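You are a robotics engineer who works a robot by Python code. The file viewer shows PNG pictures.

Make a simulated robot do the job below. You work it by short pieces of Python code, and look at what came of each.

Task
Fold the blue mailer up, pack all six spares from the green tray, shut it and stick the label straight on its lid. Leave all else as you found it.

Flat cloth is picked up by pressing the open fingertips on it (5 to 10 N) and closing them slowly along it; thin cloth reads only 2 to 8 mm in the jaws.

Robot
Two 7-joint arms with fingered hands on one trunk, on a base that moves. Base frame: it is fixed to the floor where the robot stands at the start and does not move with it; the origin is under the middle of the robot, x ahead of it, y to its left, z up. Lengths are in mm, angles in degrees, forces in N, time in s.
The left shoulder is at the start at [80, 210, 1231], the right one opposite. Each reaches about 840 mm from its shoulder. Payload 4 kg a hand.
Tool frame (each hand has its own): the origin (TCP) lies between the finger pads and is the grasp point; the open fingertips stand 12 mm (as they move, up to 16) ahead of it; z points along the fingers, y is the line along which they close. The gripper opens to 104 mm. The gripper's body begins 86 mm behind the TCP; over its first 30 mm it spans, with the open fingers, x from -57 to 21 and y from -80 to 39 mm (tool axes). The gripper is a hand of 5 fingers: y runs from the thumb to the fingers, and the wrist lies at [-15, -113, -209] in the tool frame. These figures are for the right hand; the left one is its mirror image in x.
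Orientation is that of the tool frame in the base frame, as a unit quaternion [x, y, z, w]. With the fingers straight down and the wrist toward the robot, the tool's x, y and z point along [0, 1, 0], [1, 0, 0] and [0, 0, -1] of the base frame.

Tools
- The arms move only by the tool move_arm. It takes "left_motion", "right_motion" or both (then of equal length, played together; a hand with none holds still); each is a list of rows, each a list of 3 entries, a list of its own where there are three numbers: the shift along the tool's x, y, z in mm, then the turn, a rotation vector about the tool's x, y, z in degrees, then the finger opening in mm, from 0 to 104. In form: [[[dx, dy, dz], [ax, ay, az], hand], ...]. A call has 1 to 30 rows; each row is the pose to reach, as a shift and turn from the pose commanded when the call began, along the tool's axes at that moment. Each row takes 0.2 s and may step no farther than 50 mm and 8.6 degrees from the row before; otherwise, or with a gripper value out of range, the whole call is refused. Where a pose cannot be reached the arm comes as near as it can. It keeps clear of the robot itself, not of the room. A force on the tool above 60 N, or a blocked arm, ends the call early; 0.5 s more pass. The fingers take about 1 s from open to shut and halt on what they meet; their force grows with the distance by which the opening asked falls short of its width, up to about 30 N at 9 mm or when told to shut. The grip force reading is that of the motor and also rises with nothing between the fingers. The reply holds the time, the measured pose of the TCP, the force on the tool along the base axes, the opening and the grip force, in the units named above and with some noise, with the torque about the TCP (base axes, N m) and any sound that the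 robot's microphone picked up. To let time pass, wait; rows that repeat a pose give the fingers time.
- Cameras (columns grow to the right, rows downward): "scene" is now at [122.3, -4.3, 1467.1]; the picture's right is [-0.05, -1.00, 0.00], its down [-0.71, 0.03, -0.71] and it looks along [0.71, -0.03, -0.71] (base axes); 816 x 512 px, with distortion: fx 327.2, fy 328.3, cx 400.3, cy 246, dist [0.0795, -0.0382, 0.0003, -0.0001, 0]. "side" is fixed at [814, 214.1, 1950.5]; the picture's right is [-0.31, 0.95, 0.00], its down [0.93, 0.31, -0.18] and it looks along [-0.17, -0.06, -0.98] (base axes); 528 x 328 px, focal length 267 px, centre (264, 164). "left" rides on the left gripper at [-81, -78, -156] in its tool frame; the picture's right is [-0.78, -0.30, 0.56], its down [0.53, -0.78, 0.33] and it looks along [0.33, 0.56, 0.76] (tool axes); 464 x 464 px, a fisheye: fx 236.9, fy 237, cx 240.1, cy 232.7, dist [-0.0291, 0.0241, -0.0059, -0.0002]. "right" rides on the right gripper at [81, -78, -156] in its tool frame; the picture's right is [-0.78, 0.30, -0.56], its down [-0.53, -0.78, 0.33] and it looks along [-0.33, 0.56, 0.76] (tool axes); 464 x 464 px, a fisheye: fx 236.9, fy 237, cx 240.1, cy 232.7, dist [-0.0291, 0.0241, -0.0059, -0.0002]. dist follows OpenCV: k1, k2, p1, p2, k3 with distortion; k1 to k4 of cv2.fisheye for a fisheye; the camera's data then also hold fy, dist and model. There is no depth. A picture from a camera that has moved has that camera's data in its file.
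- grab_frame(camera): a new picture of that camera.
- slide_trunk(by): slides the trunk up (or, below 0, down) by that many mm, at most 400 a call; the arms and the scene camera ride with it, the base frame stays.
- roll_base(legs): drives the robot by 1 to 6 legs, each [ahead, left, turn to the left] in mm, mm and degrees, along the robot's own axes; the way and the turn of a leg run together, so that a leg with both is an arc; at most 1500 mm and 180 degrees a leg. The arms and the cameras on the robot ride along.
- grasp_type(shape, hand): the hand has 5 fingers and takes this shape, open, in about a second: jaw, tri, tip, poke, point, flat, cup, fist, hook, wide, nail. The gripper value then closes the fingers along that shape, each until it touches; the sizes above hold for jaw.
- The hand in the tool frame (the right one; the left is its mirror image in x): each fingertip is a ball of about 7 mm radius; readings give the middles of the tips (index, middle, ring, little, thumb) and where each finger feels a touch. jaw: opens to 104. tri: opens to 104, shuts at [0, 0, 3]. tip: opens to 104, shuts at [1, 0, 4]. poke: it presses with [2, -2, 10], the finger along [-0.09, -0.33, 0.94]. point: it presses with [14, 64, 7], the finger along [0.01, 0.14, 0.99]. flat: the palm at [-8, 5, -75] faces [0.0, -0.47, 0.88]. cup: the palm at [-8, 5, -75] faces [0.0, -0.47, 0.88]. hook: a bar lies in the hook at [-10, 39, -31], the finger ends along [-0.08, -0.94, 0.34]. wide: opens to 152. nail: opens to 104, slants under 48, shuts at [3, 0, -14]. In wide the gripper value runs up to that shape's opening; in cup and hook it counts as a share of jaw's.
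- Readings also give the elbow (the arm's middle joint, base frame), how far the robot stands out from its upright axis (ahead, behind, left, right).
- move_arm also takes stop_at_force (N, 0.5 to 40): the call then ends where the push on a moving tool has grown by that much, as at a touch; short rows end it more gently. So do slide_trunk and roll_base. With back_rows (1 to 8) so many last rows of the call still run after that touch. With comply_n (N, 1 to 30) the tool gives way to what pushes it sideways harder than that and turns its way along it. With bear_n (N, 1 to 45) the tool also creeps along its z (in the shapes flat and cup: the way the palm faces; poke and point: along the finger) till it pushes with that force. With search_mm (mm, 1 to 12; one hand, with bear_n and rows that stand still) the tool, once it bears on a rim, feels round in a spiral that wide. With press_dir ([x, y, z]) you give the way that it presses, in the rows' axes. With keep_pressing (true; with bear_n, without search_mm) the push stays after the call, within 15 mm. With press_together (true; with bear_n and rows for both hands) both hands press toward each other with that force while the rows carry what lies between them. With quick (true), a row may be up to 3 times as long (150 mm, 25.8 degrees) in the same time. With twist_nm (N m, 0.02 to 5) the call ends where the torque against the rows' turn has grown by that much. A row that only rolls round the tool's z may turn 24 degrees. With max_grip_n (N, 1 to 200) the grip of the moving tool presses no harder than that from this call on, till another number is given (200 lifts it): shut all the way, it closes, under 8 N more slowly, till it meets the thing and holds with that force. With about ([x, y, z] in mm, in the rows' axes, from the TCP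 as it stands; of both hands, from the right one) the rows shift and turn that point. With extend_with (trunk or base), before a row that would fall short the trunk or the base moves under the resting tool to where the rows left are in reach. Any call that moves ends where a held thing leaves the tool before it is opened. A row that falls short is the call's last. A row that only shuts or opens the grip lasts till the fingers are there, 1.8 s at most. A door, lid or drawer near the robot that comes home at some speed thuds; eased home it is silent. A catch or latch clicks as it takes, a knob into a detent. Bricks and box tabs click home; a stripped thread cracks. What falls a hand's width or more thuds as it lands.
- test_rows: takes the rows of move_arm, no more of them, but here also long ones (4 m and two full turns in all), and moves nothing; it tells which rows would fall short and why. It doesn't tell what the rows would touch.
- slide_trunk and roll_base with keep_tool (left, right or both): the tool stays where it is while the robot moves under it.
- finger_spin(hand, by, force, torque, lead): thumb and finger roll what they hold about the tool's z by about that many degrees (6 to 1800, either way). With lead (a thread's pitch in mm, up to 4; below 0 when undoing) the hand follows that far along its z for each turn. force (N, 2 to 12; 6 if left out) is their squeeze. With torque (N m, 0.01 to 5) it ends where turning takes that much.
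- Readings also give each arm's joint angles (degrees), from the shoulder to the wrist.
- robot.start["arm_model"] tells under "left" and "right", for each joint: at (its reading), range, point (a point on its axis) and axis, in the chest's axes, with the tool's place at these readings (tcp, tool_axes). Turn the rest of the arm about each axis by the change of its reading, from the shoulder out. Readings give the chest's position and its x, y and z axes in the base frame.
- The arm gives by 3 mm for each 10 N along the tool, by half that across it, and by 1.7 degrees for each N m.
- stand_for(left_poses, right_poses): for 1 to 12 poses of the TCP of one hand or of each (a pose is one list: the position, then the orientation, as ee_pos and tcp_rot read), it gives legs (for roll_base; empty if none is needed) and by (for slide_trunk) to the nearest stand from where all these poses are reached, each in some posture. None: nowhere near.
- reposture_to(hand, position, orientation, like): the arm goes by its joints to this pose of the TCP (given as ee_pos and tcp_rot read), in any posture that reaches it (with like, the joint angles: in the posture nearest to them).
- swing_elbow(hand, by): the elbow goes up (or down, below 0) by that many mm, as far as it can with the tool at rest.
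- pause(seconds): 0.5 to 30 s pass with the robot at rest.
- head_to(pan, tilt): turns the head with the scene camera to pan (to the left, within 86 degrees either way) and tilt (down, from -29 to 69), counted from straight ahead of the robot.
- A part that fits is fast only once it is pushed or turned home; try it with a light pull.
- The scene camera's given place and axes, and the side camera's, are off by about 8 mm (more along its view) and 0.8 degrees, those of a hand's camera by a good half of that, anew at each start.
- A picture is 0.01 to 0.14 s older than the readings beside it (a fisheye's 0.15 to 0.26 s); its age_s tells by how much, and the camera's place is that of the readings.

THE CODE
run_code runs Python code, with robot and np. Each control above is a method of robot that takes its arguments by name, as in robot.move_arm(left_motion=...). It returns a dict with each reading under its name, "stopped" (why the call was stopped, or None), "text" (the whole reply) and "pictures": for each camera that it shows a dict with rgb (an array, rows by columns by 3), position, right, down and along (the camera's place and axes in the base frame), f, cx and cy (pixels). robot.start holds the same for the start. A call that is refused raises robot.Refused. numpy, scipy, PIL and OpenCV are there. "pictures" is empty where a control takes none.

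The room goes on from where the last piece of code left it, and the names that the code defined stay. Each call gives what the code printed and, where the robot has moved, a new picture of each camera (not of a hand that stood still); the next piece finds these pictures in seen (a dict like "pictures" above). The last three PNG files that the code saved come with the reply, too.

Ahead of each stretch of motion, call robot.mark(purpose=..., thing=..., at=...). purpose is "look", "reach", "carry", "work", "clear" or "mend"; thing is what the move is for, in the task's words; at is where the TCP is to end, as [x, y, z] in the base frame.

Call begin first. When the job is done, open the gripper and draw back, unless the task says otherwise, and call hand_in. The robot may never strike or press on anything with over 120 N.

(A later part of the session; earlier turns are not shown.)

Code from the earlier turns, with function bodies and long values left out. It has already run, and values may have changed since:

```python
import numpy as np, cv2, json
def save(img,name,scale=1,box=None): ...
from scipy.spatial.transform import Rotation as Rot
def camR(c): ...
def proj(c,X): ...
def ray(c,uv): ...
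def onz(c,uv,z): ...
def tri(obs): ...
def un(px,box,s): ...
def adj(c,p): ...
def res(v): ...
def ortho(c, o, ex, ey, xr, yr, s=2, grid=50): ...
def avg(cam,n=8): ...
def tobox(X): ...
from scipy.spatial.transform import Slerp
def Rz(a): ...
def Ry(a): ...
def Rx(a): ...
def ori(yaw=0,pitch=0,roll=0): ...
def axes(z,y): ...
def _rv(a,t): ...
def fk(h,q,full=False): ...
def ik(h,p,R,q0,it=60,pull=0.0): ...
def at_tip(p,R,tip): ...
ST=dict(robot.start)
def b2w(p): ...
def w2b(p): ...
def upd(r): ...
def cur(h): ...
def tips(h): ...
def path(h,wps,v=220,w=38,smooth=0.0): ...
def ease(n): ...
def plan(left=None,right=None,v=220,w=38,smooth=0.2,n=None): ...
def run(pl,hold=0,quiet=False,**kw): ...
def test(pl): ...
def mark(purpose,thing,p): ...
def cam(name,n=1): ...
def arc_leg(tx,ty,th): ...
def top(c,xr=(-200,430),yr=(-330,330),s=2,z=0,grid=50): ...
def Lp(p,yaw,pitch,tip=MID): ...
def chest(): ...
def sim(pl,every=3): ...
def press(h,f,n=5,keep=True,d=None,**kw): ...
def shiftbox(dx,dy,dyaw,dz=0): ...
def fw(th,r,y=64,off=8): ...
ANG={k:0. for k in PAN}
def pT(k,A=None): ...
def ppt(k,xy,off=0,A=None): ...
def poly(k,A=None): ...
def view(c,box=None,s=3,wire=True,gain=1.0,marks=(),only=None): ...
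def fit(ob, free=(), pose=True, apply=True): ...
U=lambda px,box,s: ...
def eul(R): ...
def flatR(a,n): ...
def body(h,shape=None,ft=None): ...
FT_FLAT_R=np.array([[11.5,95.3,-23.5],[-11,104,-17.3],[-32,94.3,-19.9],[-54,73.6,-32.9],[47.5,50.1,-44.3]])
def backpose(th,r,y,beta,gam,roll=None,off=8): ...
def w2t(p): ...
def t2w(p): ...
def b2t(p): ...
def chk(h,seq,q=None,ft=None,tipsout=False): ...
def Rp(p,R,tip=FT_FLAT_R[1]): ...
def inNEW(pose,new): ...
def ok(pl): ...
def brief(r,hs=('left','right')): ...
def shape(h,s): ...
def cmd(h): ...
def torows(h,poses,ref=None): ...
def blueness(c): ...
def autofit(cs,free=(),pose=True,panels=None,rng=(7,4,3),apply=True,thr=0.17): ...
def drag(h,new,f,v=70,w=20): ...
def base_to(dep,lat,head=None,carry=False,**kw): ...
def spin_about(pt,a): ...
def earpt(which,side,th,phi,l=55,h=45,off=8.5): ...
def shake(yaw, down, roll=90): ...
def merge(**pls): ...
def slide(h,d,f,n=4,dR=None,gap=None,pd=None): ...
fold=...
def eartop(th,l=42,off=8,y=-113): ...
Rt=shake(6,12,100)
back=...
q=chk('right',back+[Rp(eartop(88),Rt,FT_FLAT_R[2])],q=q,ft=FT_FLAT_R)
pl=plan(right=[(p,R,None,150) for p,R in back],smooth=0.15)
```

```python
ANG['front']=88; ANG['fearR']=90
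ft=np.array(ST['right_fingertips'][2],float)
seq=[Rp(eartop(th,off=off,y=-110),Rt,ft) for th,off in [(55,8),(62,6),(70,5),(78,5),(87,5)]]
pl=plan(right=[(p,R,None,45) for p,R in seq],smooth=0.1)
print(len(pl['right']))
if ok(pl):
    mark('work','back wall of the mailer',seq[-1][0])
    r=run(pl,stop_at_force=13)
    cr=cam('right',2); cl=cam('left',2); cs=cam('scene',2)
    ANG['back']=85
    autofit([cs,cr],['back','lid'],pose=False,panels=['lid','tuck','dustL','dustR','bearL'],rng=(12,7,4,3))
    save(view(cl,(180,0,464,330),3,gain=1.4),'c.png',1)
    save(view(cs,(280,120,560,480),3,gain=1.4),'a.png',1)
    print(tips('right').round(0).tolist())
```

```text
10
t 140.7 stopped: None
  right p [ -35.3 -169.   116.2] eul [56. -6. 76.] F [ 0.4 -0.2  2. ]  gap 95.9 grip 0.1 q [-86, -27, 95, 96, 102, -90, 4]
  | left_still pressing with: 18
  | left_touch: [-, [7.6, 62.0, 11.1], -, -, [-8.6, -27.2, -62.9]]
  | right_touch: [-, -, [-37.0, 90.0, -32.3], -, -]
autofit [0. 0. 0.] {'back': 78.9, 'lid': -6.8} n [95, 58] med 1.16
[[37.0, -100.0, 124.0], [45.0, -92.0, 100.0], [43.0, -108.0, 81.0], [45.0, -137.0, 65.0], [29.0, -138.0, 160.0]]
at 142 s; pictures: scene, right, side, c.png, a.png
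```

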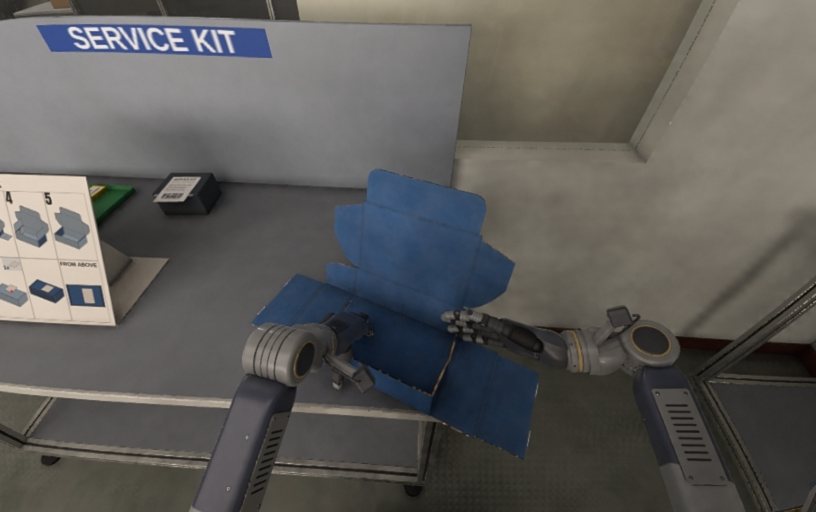

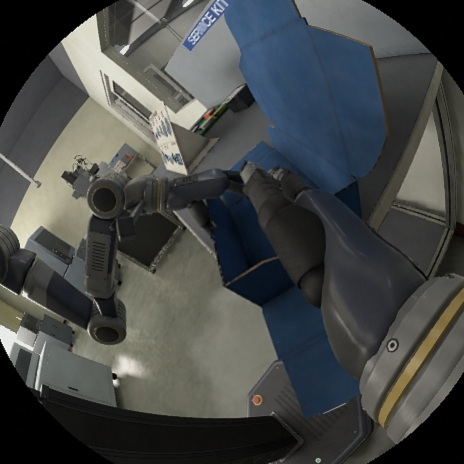

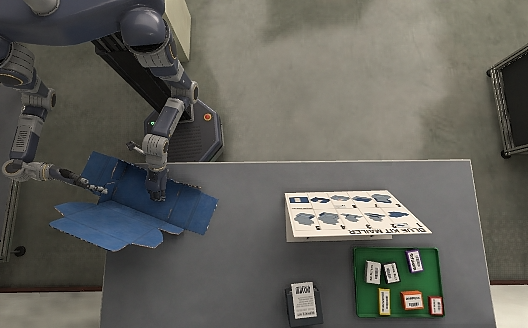

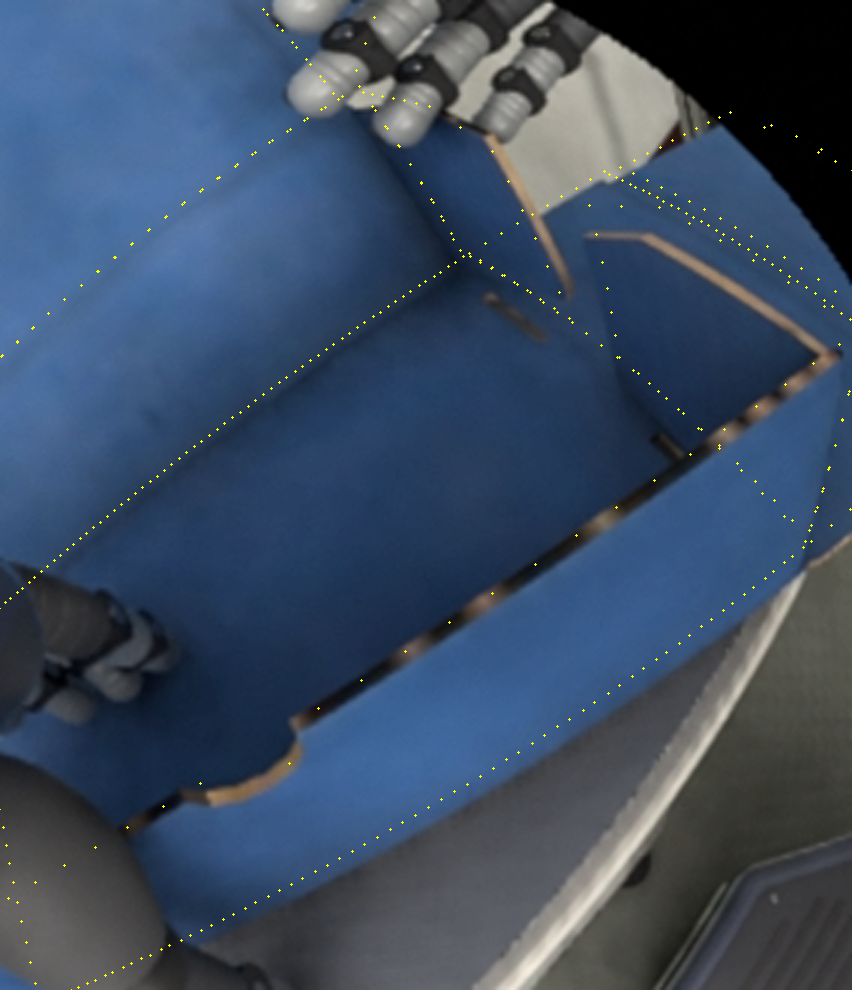

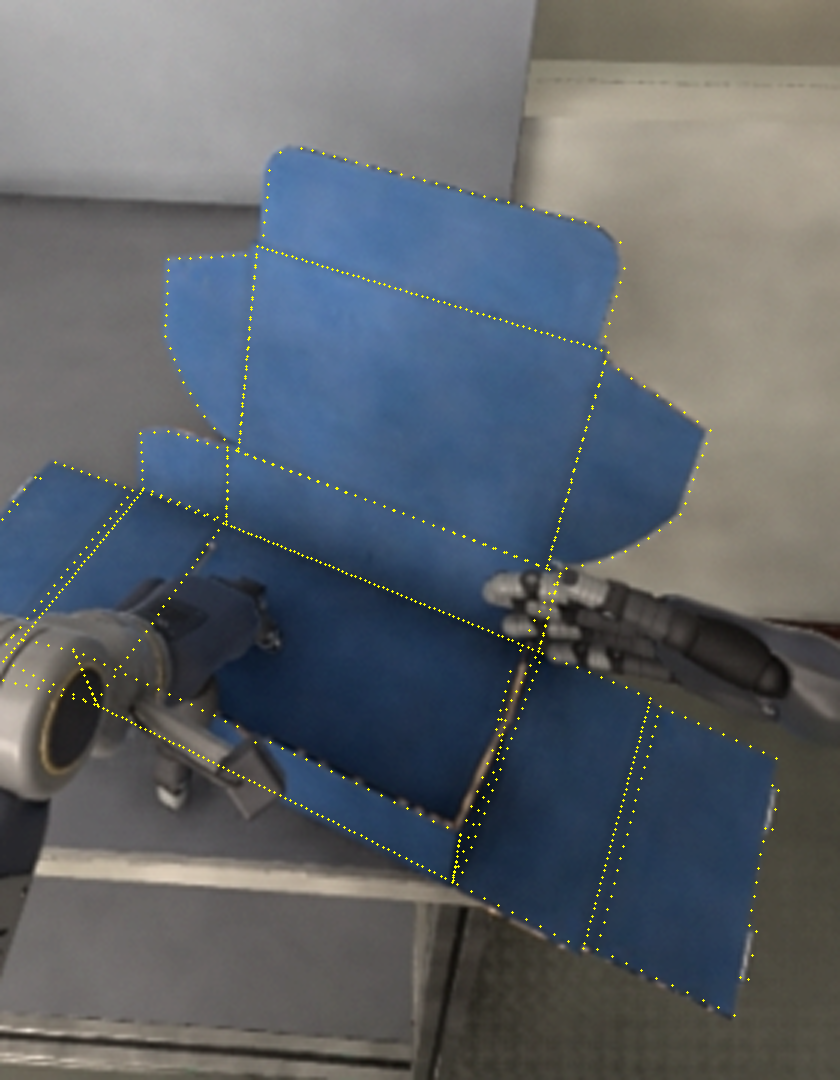

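```python
def jawF(F,pitch,gap,x0=-10,yaw=90):
    R=ori(yaw,pitch); tipv=np.array([0,7+gap/2,4.])
    return (np.array([x0,F[0],F[1]],float)-R@tipv,R,gap)
def jawtips(gap,h='right'):
    o=np.array([[6,59,3],[-11,59,4],[-28,60,0],[-43,57,-19],[0,-60,2]],float); s=np.array([[6,7,4],[-11,7,4],[-27,8,0],[-42,10,-12],[0,-8,3]],float)
    t=s+(o-s)*gap/104
    return t*([1,1,1] if h=='right' else [-1,1,1])
W=[((-330,-20),62,75),((-262,-26),62,75),((-255,20),62,75),((-236,62),62,75),((-205,98),60,75),((-165,119),57,75),((-120,125),52,75),((-81,113),43,72),((-73,86),30,62),((-76,60),15,52),((-90,42),4,36),((-111,36),0,13)]
S=[jawF(*w) for w in W]
for (p,R,g) in S: print(p.round(0),(p+jawtips(g)@R.T)[[1,4]].round(0).tolist())
p0,R0_=cur('right')
tr=[(p0+[8,-35,18],R0_),((-10,-290,110),Slerp([0,1],Rot.from_matrix([R0_,S[0][1]]))(0.5).as_matrix()),((-10,-350,30),Slerp([0,1],Rot.from_matrix([R0_,S[0][1]]))(0.85).as_matrix()),S[0][:2]]
tr=[(np.array(p,float),R) for p,R in tr]
q=chk('right',tr,ft=FT_FLAT_R,tipsout=True)
q=chk('right',S,q=q,ft=jawtips(70))
cp,A=chest(); print('chest',w2b(cp).round(0))
```

```text
[ -10. -354.  -57.] [[1.0, -330.0, -20.0], [-10.0, -374.0, -99.0]]
[ -10. -286.  -63.] [[1.0, -262.0, -26.0], [-10.0, -306.0, -105.0]]
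[ -10. -279.  -17.] [[1.0, -255.0, 20.0], [-10.0, -299.0, -59.0]]
[ -10. -260.   25.] [[1.0, -236.0, 62.0], [-10.0, -280.0, -17.0]]
[ -10. -231.   61.] [[1.0, -205.0, 98.0], [-10.0, -251.0, 21.0]]
[ -10. -193.   84.] [[1.0, -165.0, 119.0], [-10.0, -215.0, 44.0]]
[ -10. -151.   92.] [[1.0, -120.0, 125.0], [-10.0, -177.0, 55.0]]
[ -10. -115.   87.] [[1.0, -81.0, 113.0], [-10.0, -146.0, 55.0]]
[ -10. -108.   70.] [[1.0, -73.0, 86.0], [-10.0, -140.0, 49.0]]
[ -10. -109.   55.] [[1.0, -76.0, 60.0], [-10.0, -141.0, 44.0]]
[ -10. -115.   44.] [[1.0, -90.0, 42.0], [-10.0, -141.0, 40.0]]
[ -10. -124.   40.] [[1.0, -111.0, 36.0], [-10.0, -139.0, 37.0]]
0 [-84, -37, 92, 95, 112, -88, 2] err 0 0 elb [-185. -537.  137.] wr [  84. -410.  182.] low 75 little
    tips [[43.0, -135.0, 142.0], [46.0, -129.0, 118.0], [46.0, -143.0, 99.0], [49.0, -172.0, 83.0], [29.0, -175.0, 186.0]]
1 [-62, -35, 89, 92, 118, -94, -48] err 0 0 elb [-255. -535.  132.] wr [  44. -518.  154.] low 98 wrist
    tips [[37.0, -239.0, 180.0], [55.0, -229.0, 167.0], [68.0, -237.0, 149.0], [80.0, -262.0, 131.0], [-2.0, -285.0, 191.0]]
2 [-57, -34, 85, 69, 126, -104, -97] err 0 0 elb [-269. -531.  130.] wr [  13. -587.   45.] low -11 wrist
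    tips [[-2.0, -318.0, 123.0], [21.0, -307.0, 122.0], [40.0, -314.0, 111.0], [60.0, -336.0, 96.0], [-42.0, -361.0, 105.0]]
3 [-73, -32, 90, 41, 127, -111, -129] err 0 0 elb [-224. -521.  122.] wr [   5. -592.  -59.] low -115 wrist
    tips [[-22.0, -330.0, 38.0], [1.0, -321.0, 43.0], [22.0, -328.0, 35.0], [44.0, -349.0, 23.0], [-58.0, -370.0, 8.0]]
0 [-73, -32, 90, 41, 127, -112, -129] err 0 0 elb [-224. -521.  121.] wr [   5. -592.  -59.] low -115 wrist
1 [-68, -24, 86, 50, 122, -104, -127] err 0 0 elb [-241. -489.  104.] wr [   5. -524.  -65.] low -121 wrist
2 [-56, -25, 79, 64, 122, -101, -117] err 0 0 elb [-267. -488.  106.] wr [   5. -517.  -19.] low -75 wrist
3 [-48, -25, 73, 76, 122, -97, -109] err 0 0 elb [-283. -484.  106.] wr [   5. -498.   23.] low -33 wrist
4 [-43, -24, 68, 88, 119, -91, -101] err 0 0 elb [-293. -476.  105.] wr [   5. -469.   68.] low 12 wrist
5 [-41, -22, 63, 97, 113, -85, -94] err 0 0 elb [-293. -466.  101.] wr [   5. -430.  103.] low 38 thumb
6 [-43, -19, 60, 103, 104, -77, -87] err 0 0 elb [-285. -456.   96.] wr [   5. -385.  132.] low 48 thumb
7 [-49, -14, 61, 108, 89, -73, -76] err 0 0 elb [-269. -441.   89.] wr [   5. -341.  162.] low 47 thumb
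8 [-57, -8, 67, 112, 69, -80, -65] err 0 0 elb [-256. -408.   81.] wr [   5. -311.  195.] low 38 thumb
9 [-51, 5, 60, 114, 44, -95, -60] err 0 0 elb [-246. -342.   77.] wr [   5. -273.  228.] low 33 thumb
10 [-41, 10, 46, 113, 31, -101, -57] err 0 0 elb [-232. -323.   79.] wr [   5. -243.  245.] low 30 thumb
11 [-33, 10, 36, 113, 28, -103, -55] err 0 0 elb [-226. -327.   79.] wr [   5. -238.  249.] low 28 middle
chest [-398. -212.  377.]
at 142 s; pictures: none, as the robot has not moved
```

```python
W=[((-328,-16),54,75),((-260,-27),54,75),((-253,20),54,75),((-234,62),55,75),((-204,98),55,75),((-165,119),54,75),((-120,125),51,75),((-81,113),43,72),((-73,86),30,62),((-76,60),15,52),((-90,42),4,36),((-111,36),0,13)]
S=[jawF(*w) for w in W]
sl=Slerp([0,1],Rot.from_matrix([R0_,S[0][1]]))
tr=[(p0+[8,-30,20],R0_,None,120),((-10,-290,105),sl(0.5).as_matrix()),((-10,-350,25),sl(0.85).as_matrix()),S[0][:2]]
pl=plan(right=tr,smooth=0.25)
print(len(pl['right']))
for p,R,g in pl['right']: 
    T_=p+FT_FLAT_R@R.T; print(T_[:,1].max().round(0),T_[:,2].min().round(0),end=' | ')
if ok(pl):
    mark('reach','right side wall of the mailer',S[0][0])
    r=run(pl)
    r=shape('right','jaw')
    cr=cam('right',2); cl=cam('left',2); cs=cam('scene',2)
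    ANG['back']=72
    autofit([cs],['back','lid'],pose=False,panels=['lid','tuck','dustL','dustR','bearL'],rng=(12,7,4,3))
    save(view(cl,(180,0,464,330),3,gain=1.4),'c.png',1)
    save(view(cs,(280,150,640,512),3,gain=1.4),'a.png',1)
    save(view(cr,None,2,gain=1.3),'b.png',1)
    print(tips('right').round(0).tolist())
```

```text
15
-104.0 71.0 | -118.0 80.0 | -135.0 88.0 | -151.0 95.0 | -167.0 101.0 | -184.0 108.0 | -201.0 115.0 | -218.0 119.0 | -235.0 117.0 | -253.0 111.0 | -270.0 103.0 | -286.0 89.0 | -299.0 68.0 | -307.0 38.0 | -310.0 17.0 | t 147.1 stopped: None
  right p [ -10.5 -357.7  -49.5] eul [90. 54. -0.] F [0.2 0.7 0.3]  gap 95.9 grip 0.1 q [-62, -32, 87, 55, 118, -106, -122]
  | left_still pressing with: 18
  | left_touch: [-, [7.1, 62.1, 12.2], -, -, [-9.1, -26.5, -63.2]]
autofit [0. 0. 0.] {'back': 71.3, 'lid': -4.1} n [94] med 0.41
[[-16.0, -320.0, -5.0], [0.0, -317.0, -2.0], [18.0, -319.0, 3.0], [33.0, -340.0, 9.0], [-17.0, -386.0, -95.0]]
at 149 s; pictures: scene, right, side, c.png, a.png, b.png
```

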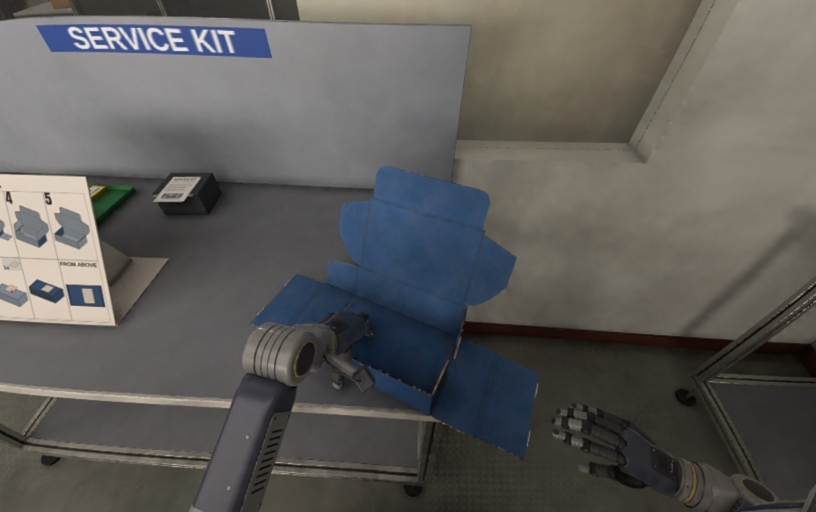

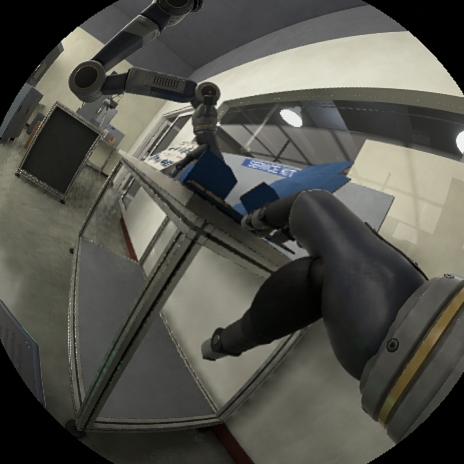

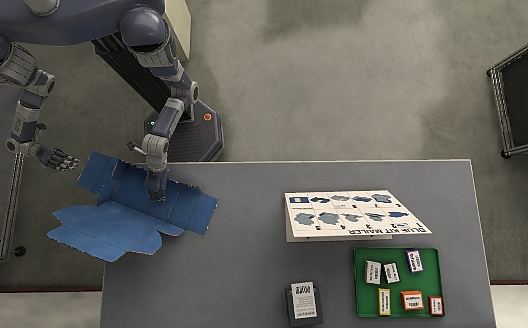

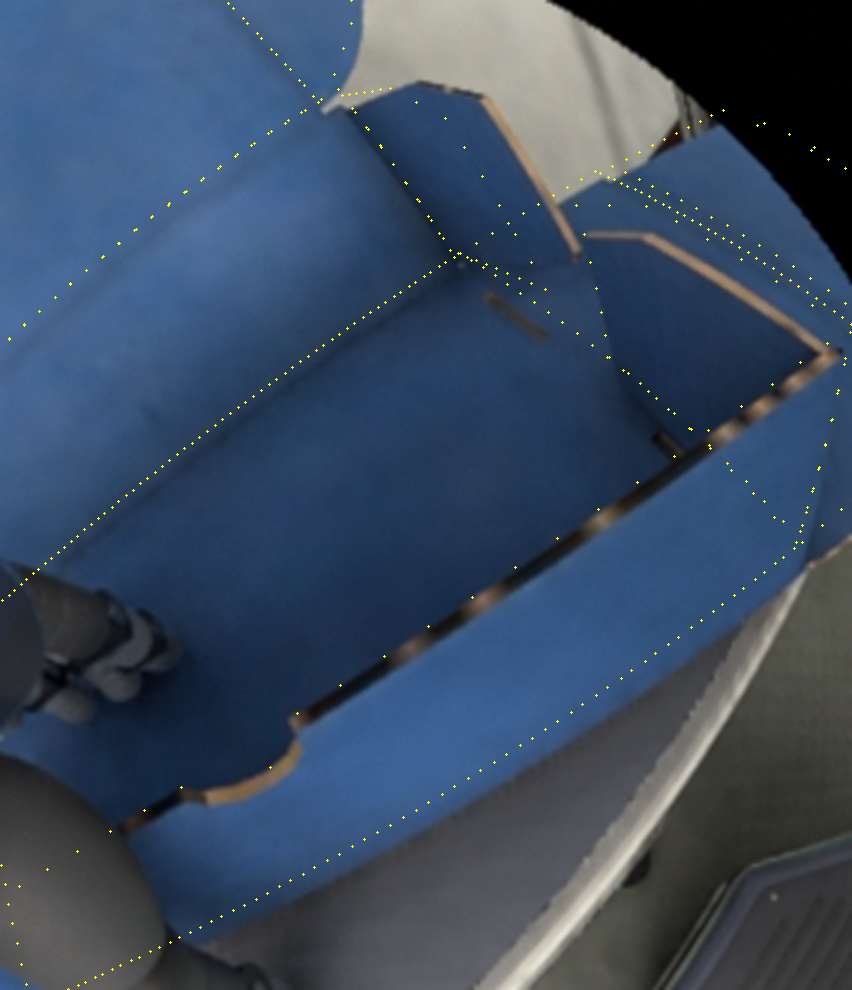

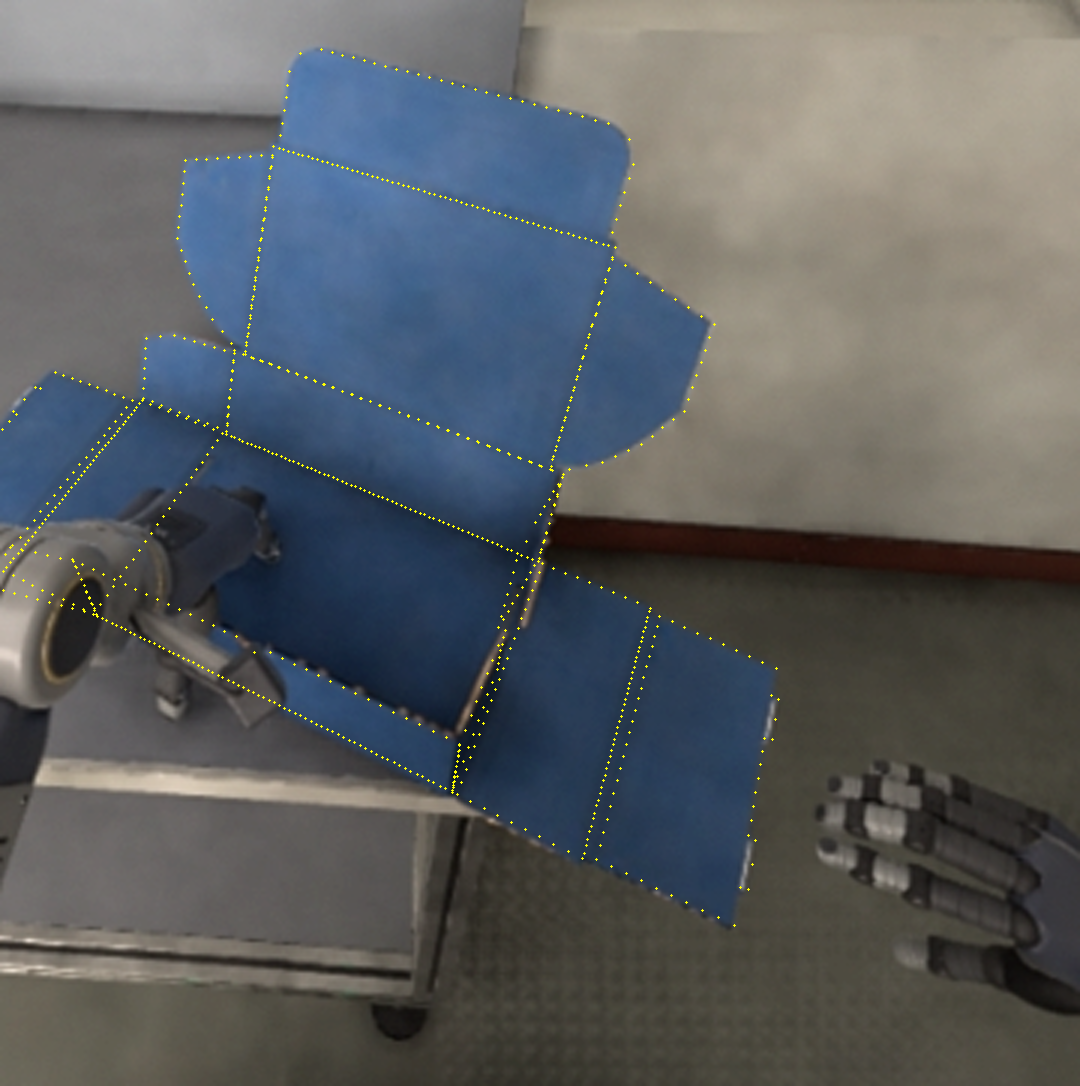

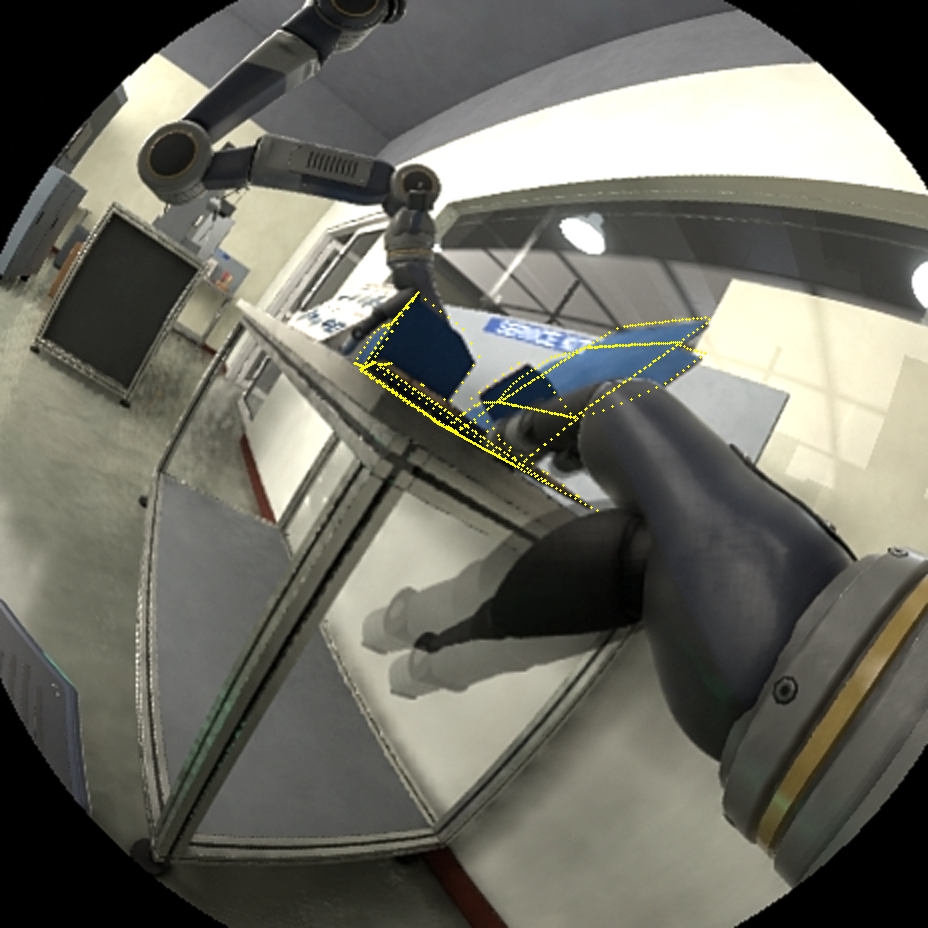

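```python
ANG['bearR']=82
pl=plan(right=[(p,R,g,130) for p,R,g in [jawF((-300,-26),54,80)]+S[1:7]+[jawF((-92,118),46,73)]],smooth=0.12)
print(len(pl['right']))
def look3(boxL=(150,0,464,330),boxS=(300,200,600,480),gain=1.4,wire=True):
    global cr,cl,cs
    cr=cam('right',2); cl=cam('left',2); cs=cam('scene',2)
    save(view(cs,boxS,3.4,gain=gain,wire=wire),'a.png',1)
    save(view(cr,None,2.2,gain=gain,wire=wire),'b.png',1)
    save(view(cl,boxL,3,gain=gain,wire=wire),'c.png',1)
if ok(pl):
    mark('work','right side wall of the mailer',pl['right'][-1][0])
    r=run(pl,hold=1)
    ANG.update(outR=90,rimR=28,inR=28,bearR=90)
    look3()
    print(tips('right').round(0).tolist())
```

```text
14
t 154.5 stopped: None
  right p [  -9.4 -124.4   91.6] eul [90. 47.  0.] F [ 0.1 -2.1  1.5]  gap 73.3 grip 0.0 q [-51, -18, 62, 106, 96, -72, -80]
  | left_still pressing with: 18
  | left_touch: [-, [7.4, 62.4, 10.4], -, -, [-8.7, -27.2, -62.6]]
  | right_touch: [-, [-10.4, 42.0, 12.0], -, -, -]
[[-15.0, -92.0, 121.0], [1.0, -92.0, 120.0], [18.0, -94.0, 123.0], [33.0, -104.0, 130.0], [-10.0, -152.0, 57.0]]
at 155 s; pictures: scene, right, side, a.png, b.png, c.png
```

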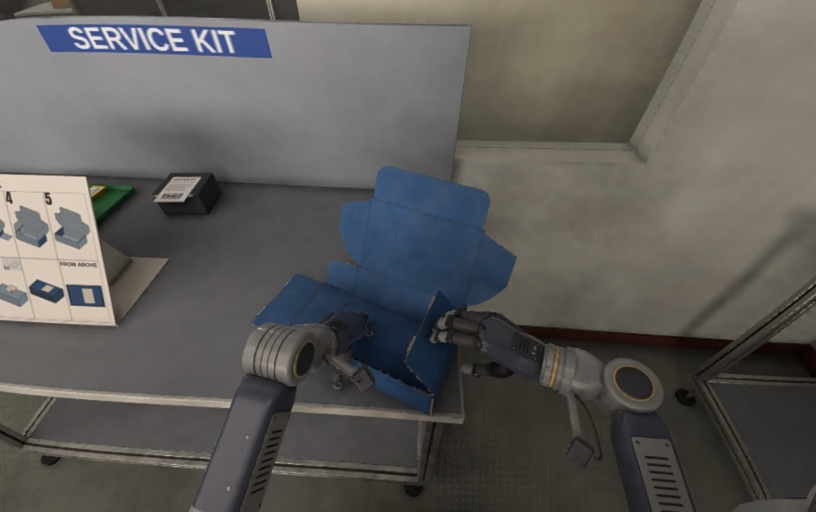

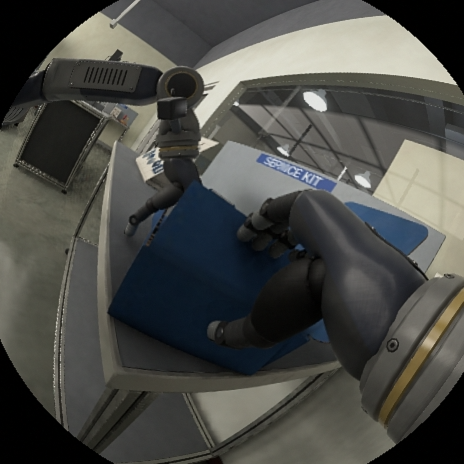

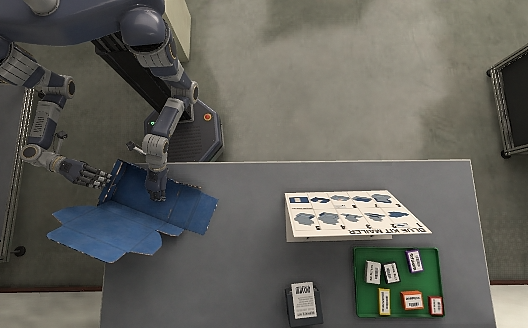

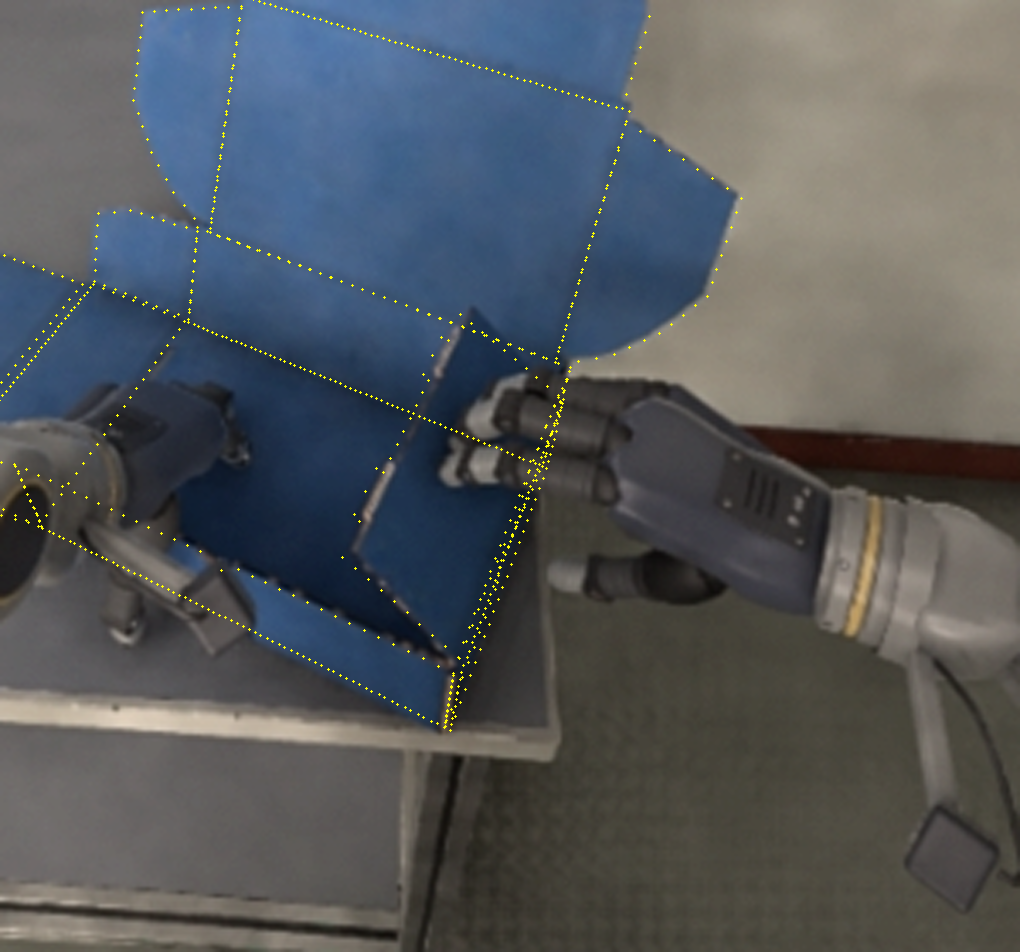

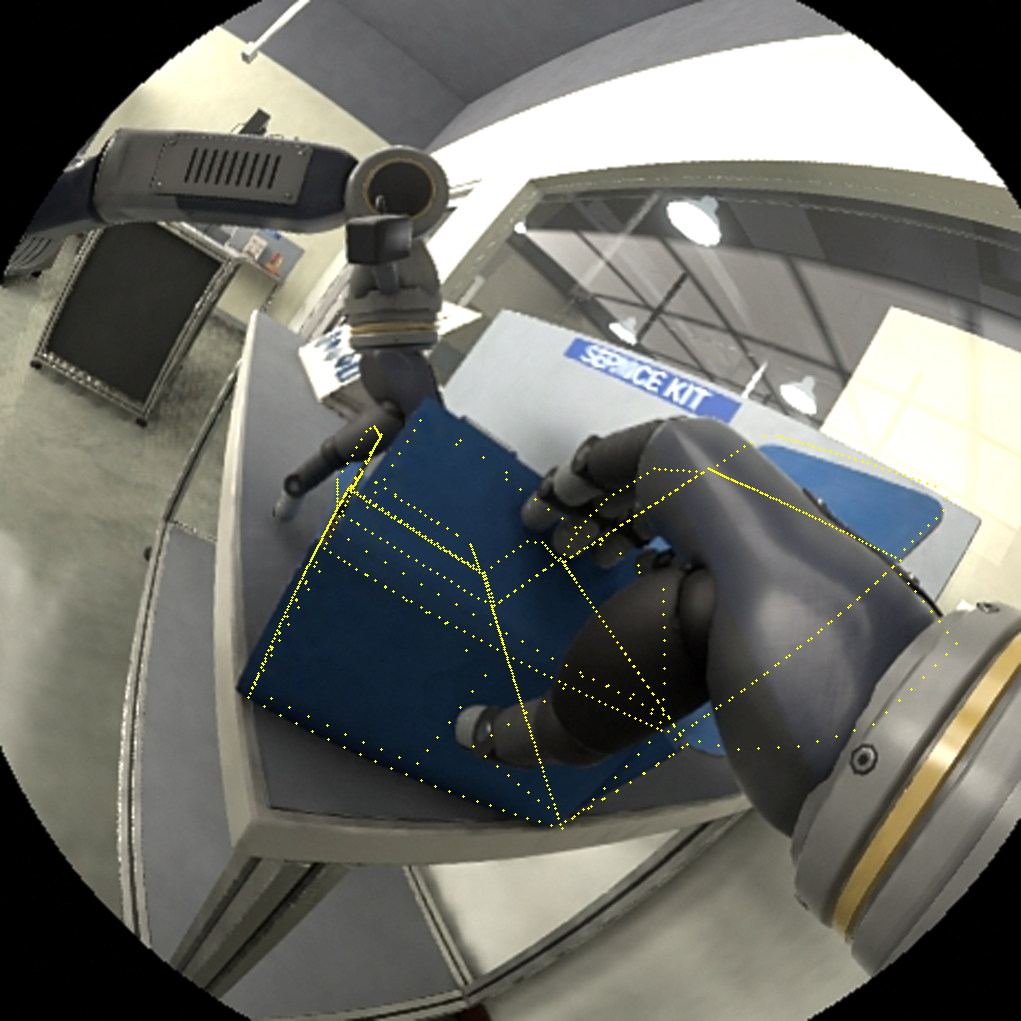

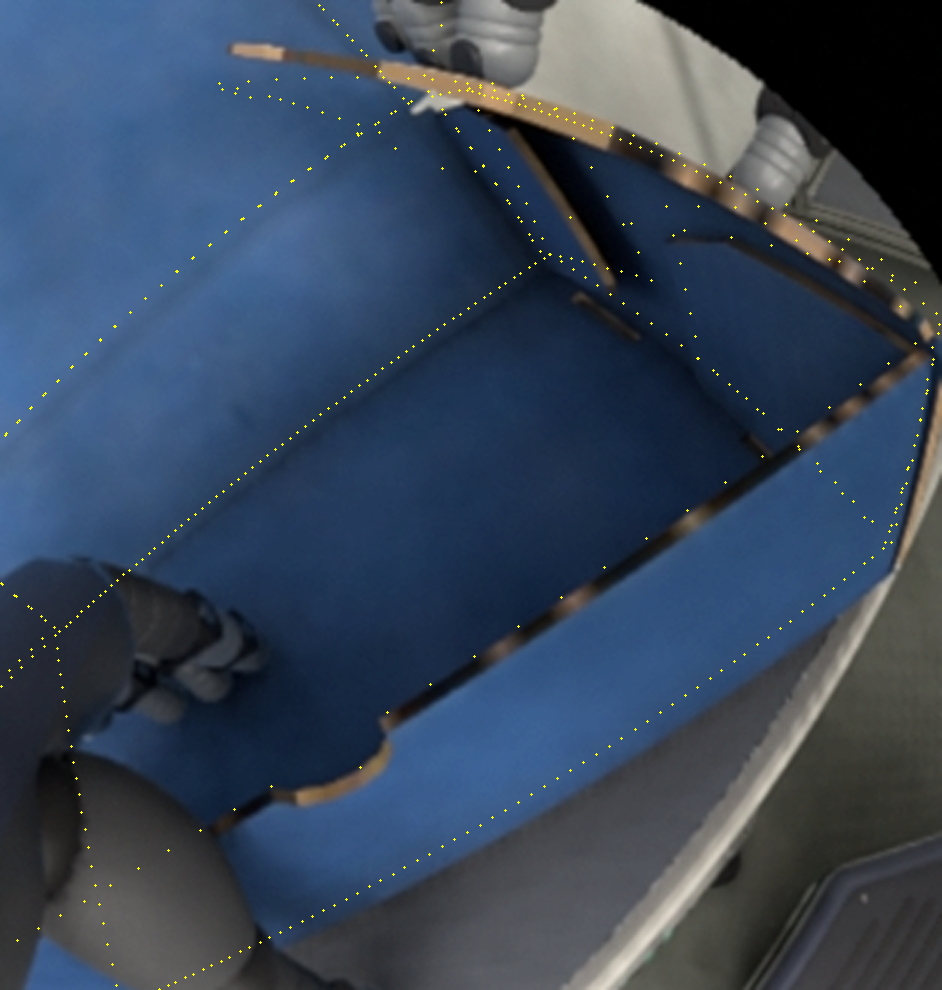

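```python
pl=plan(right=[(p,R,g,40) for p,R,g in [jawF((-79,105),39,69),jawF((-73,84),29,61)]],smooth=0.1)
print(len(pl['right']))
if ok(pl):
    mark('work','right inner wall of the mailer',pl['right'][-1][0])
    r=run(pl,stop_at_force=8)
    ANG.update(outR=90,rimR=45,inR=45)
    cs=cam('scene',2)
    autofit([cs],['back','lid'],pose=False,panels=['lid','tuck','dustL','dustR','bearL'],rng=(12,7,4,3))
    look3()
    print(tips('right').round(0).tolist())
```

```text
5
t 159.1 stopped: None
  right p [  -9.2 -109.1   72.2] eul [90. 30. -0.] F [-1.2 -2.7  8.9]  gap 61.8 grip 0.0 q [-62, -11, 70, 112, 71, -76, -64]
  | left_still pressing with: 18
  | left_touch: [-, [7.0, 62.3, 10.4], -, -, [-9.9, -27.0, -63.0]]
  | right_touch: [[6.6, 34.8, 10.3], [-9.5, 39.8, 12.1], -, -, -]
autofit [0. 0. 0.] {'back': 79.3, 'lid': -5.3} n [94] med 0.59
[[-16.0, -74.0, 87.0], [2.0, -74.0, 88.0], [18.0, -76.0, 91.0], [33.0, -83.0, 100.0], [-9.0, -140.0, 50.0]]
at 161 s; pictures: scene, right, side, a.png, b.png, c.png
```

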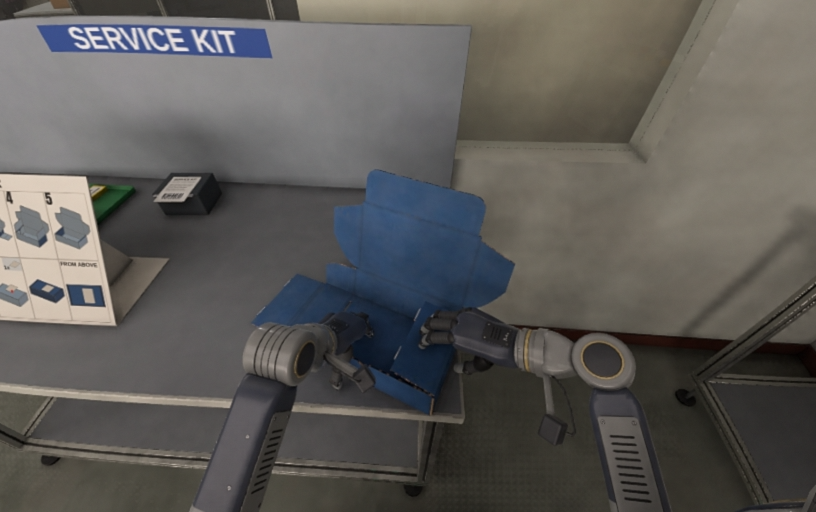

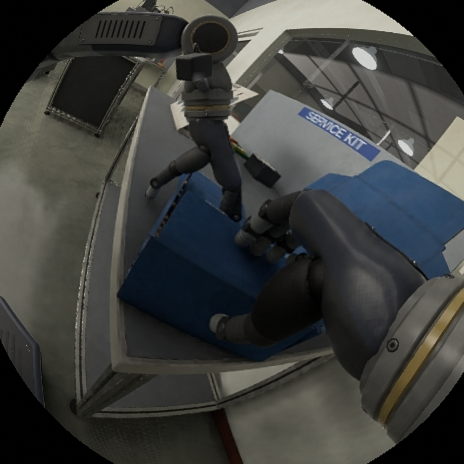

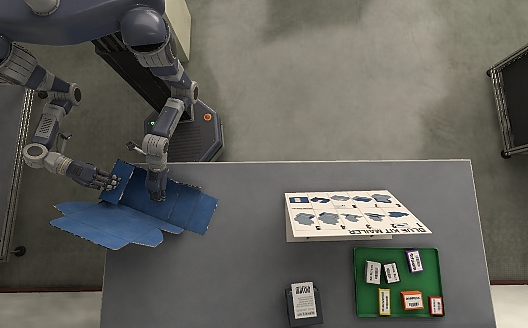

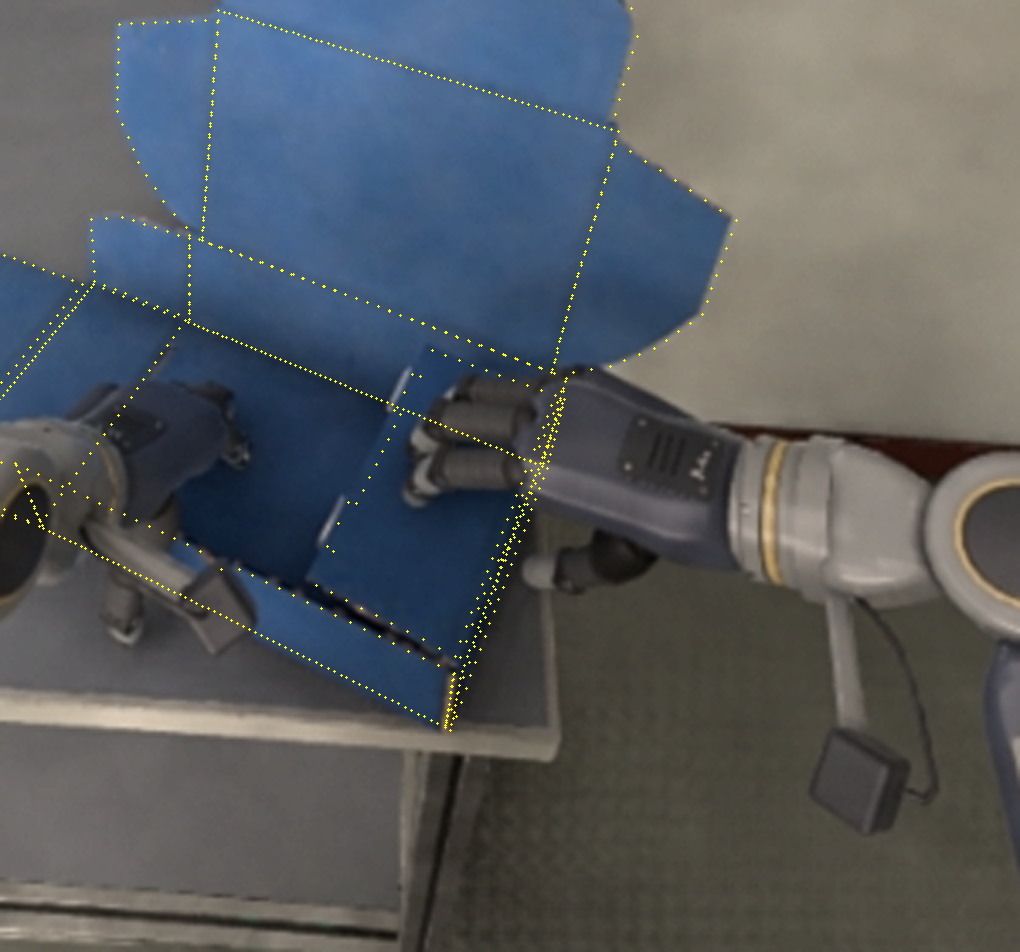

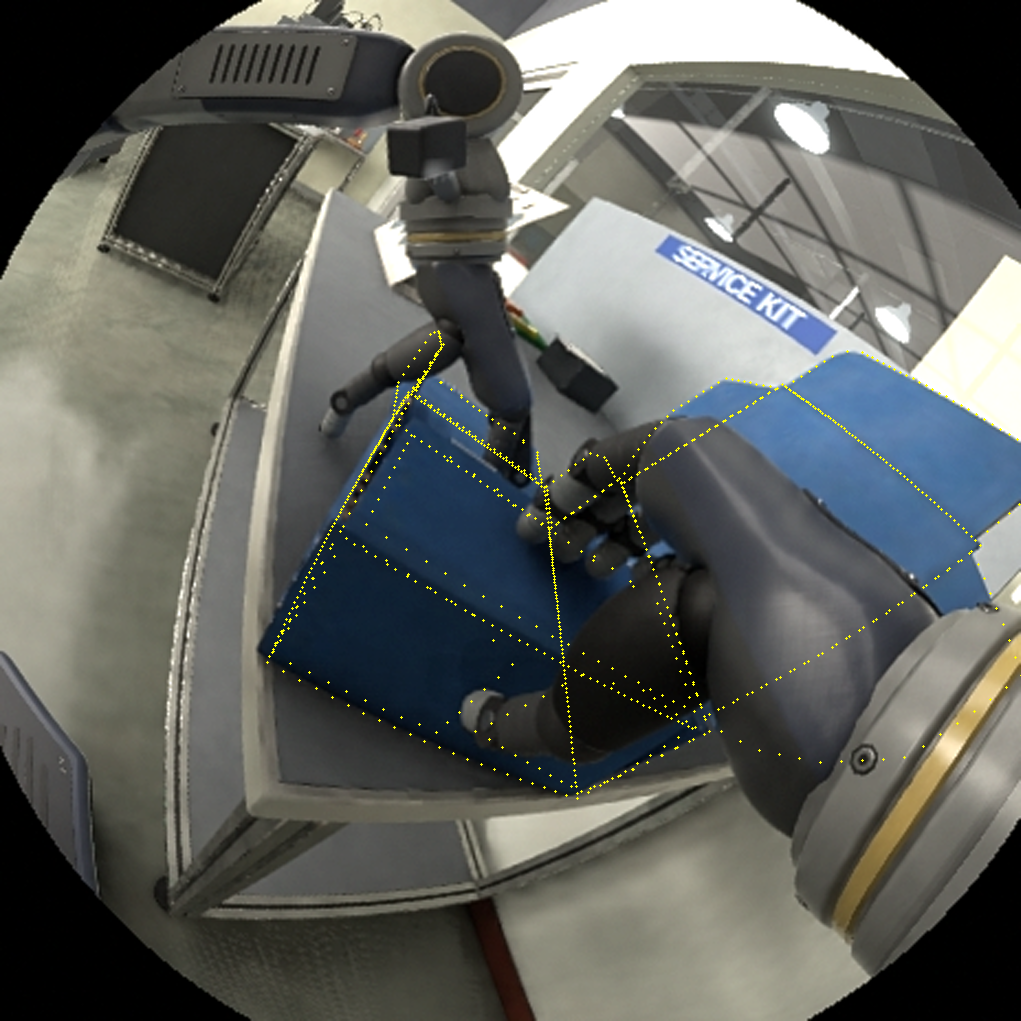

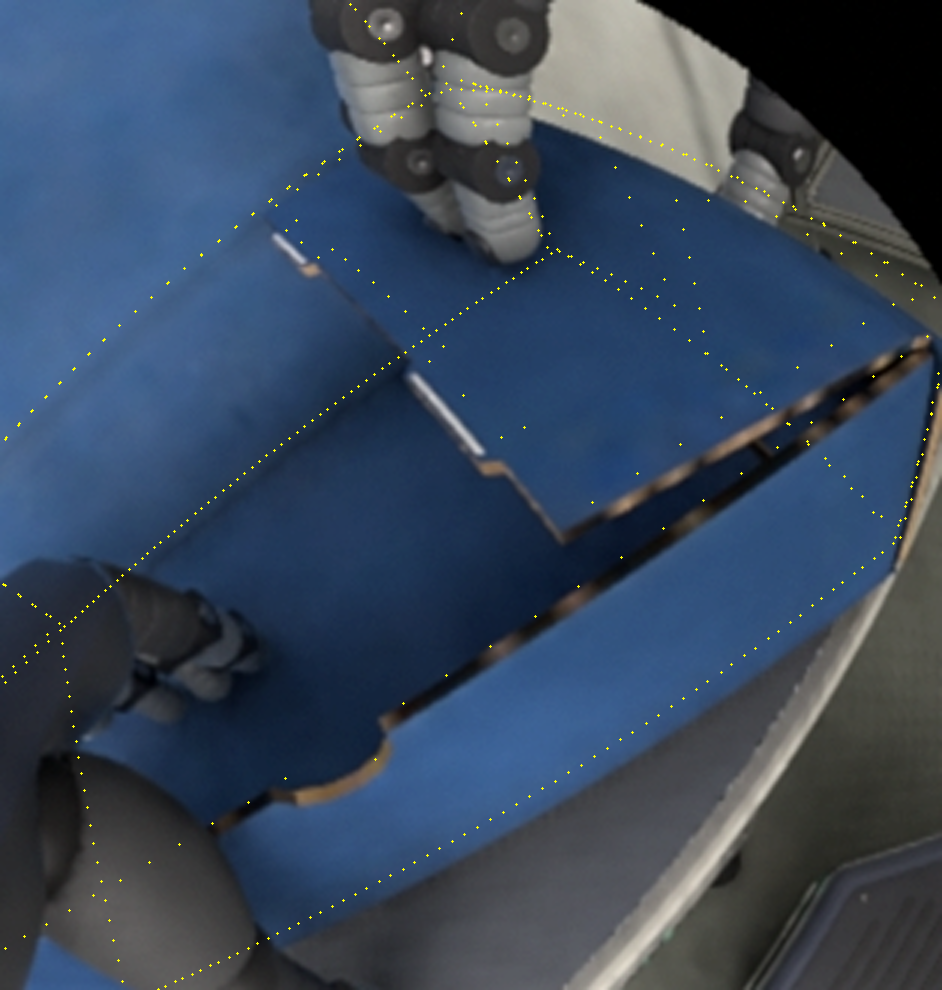

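```python
pl=plan(right=[(p,R,g,25) for p,R,g in [jawF((-74,72),22,56),jawF((-77,59),15,50)]],smooth=0.1)
print(len(pl['right']))
if ok(pl):
    r=run(pl,stop_at_force=9)
    ANG.update(outR=90,rimR=60,inR=60)
    cs=cam('scene',2)
    autofit([cs],['back','lid'],pose=False,panels=['lid','tuck','dustL','dustR','bearL'],rng=(12,7,4,3))
    look3()
    print(tips('right').round(0).tolist())
```

```text
5
t 164.0 stopped: stopped in row 4 (right hand): the force on the tool changed by as much as was asked; the commanded pose now lies on the row's line, as far along as the tool got
  right p [  -9.7 -109.4   76.7] eul [90. 27. -1.] F [-0.2 -2.5  7.7]  gap 41.3 grip 5.0 q [-66, -9, 74, 114, 66, -80, -61]
  | left_still pressing with: 18
  | left_touch: [-, [6.8, 61.7, 10.6], -, -, [-9.5, -26.7, -63.2]]
  | right_touch: [[8.8, 30.2, 11.7], [-7.7, 28.4, 11.0], -, -, [1.2, -16.7, 4.1]]
  | stopped in row 4 (right hand): the force on the tool changed by as much as was asked; the commanded pose now lies on the row's line, as far along as the tool got
autofit [0. 0. 0.] {'back': 80.6, 'lid': -5.6} n [93] med 0.57
[[-15.0, -83.0, 87.0], [1.0, -81.0, 88.0], [17.0, -87.0, 89.0], [33.0, -92.0, 100.0], [-11.0, -128.0, 65.0]]
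at 166 s; pictures: scene, right, side, a.png, b.png, c.png
```

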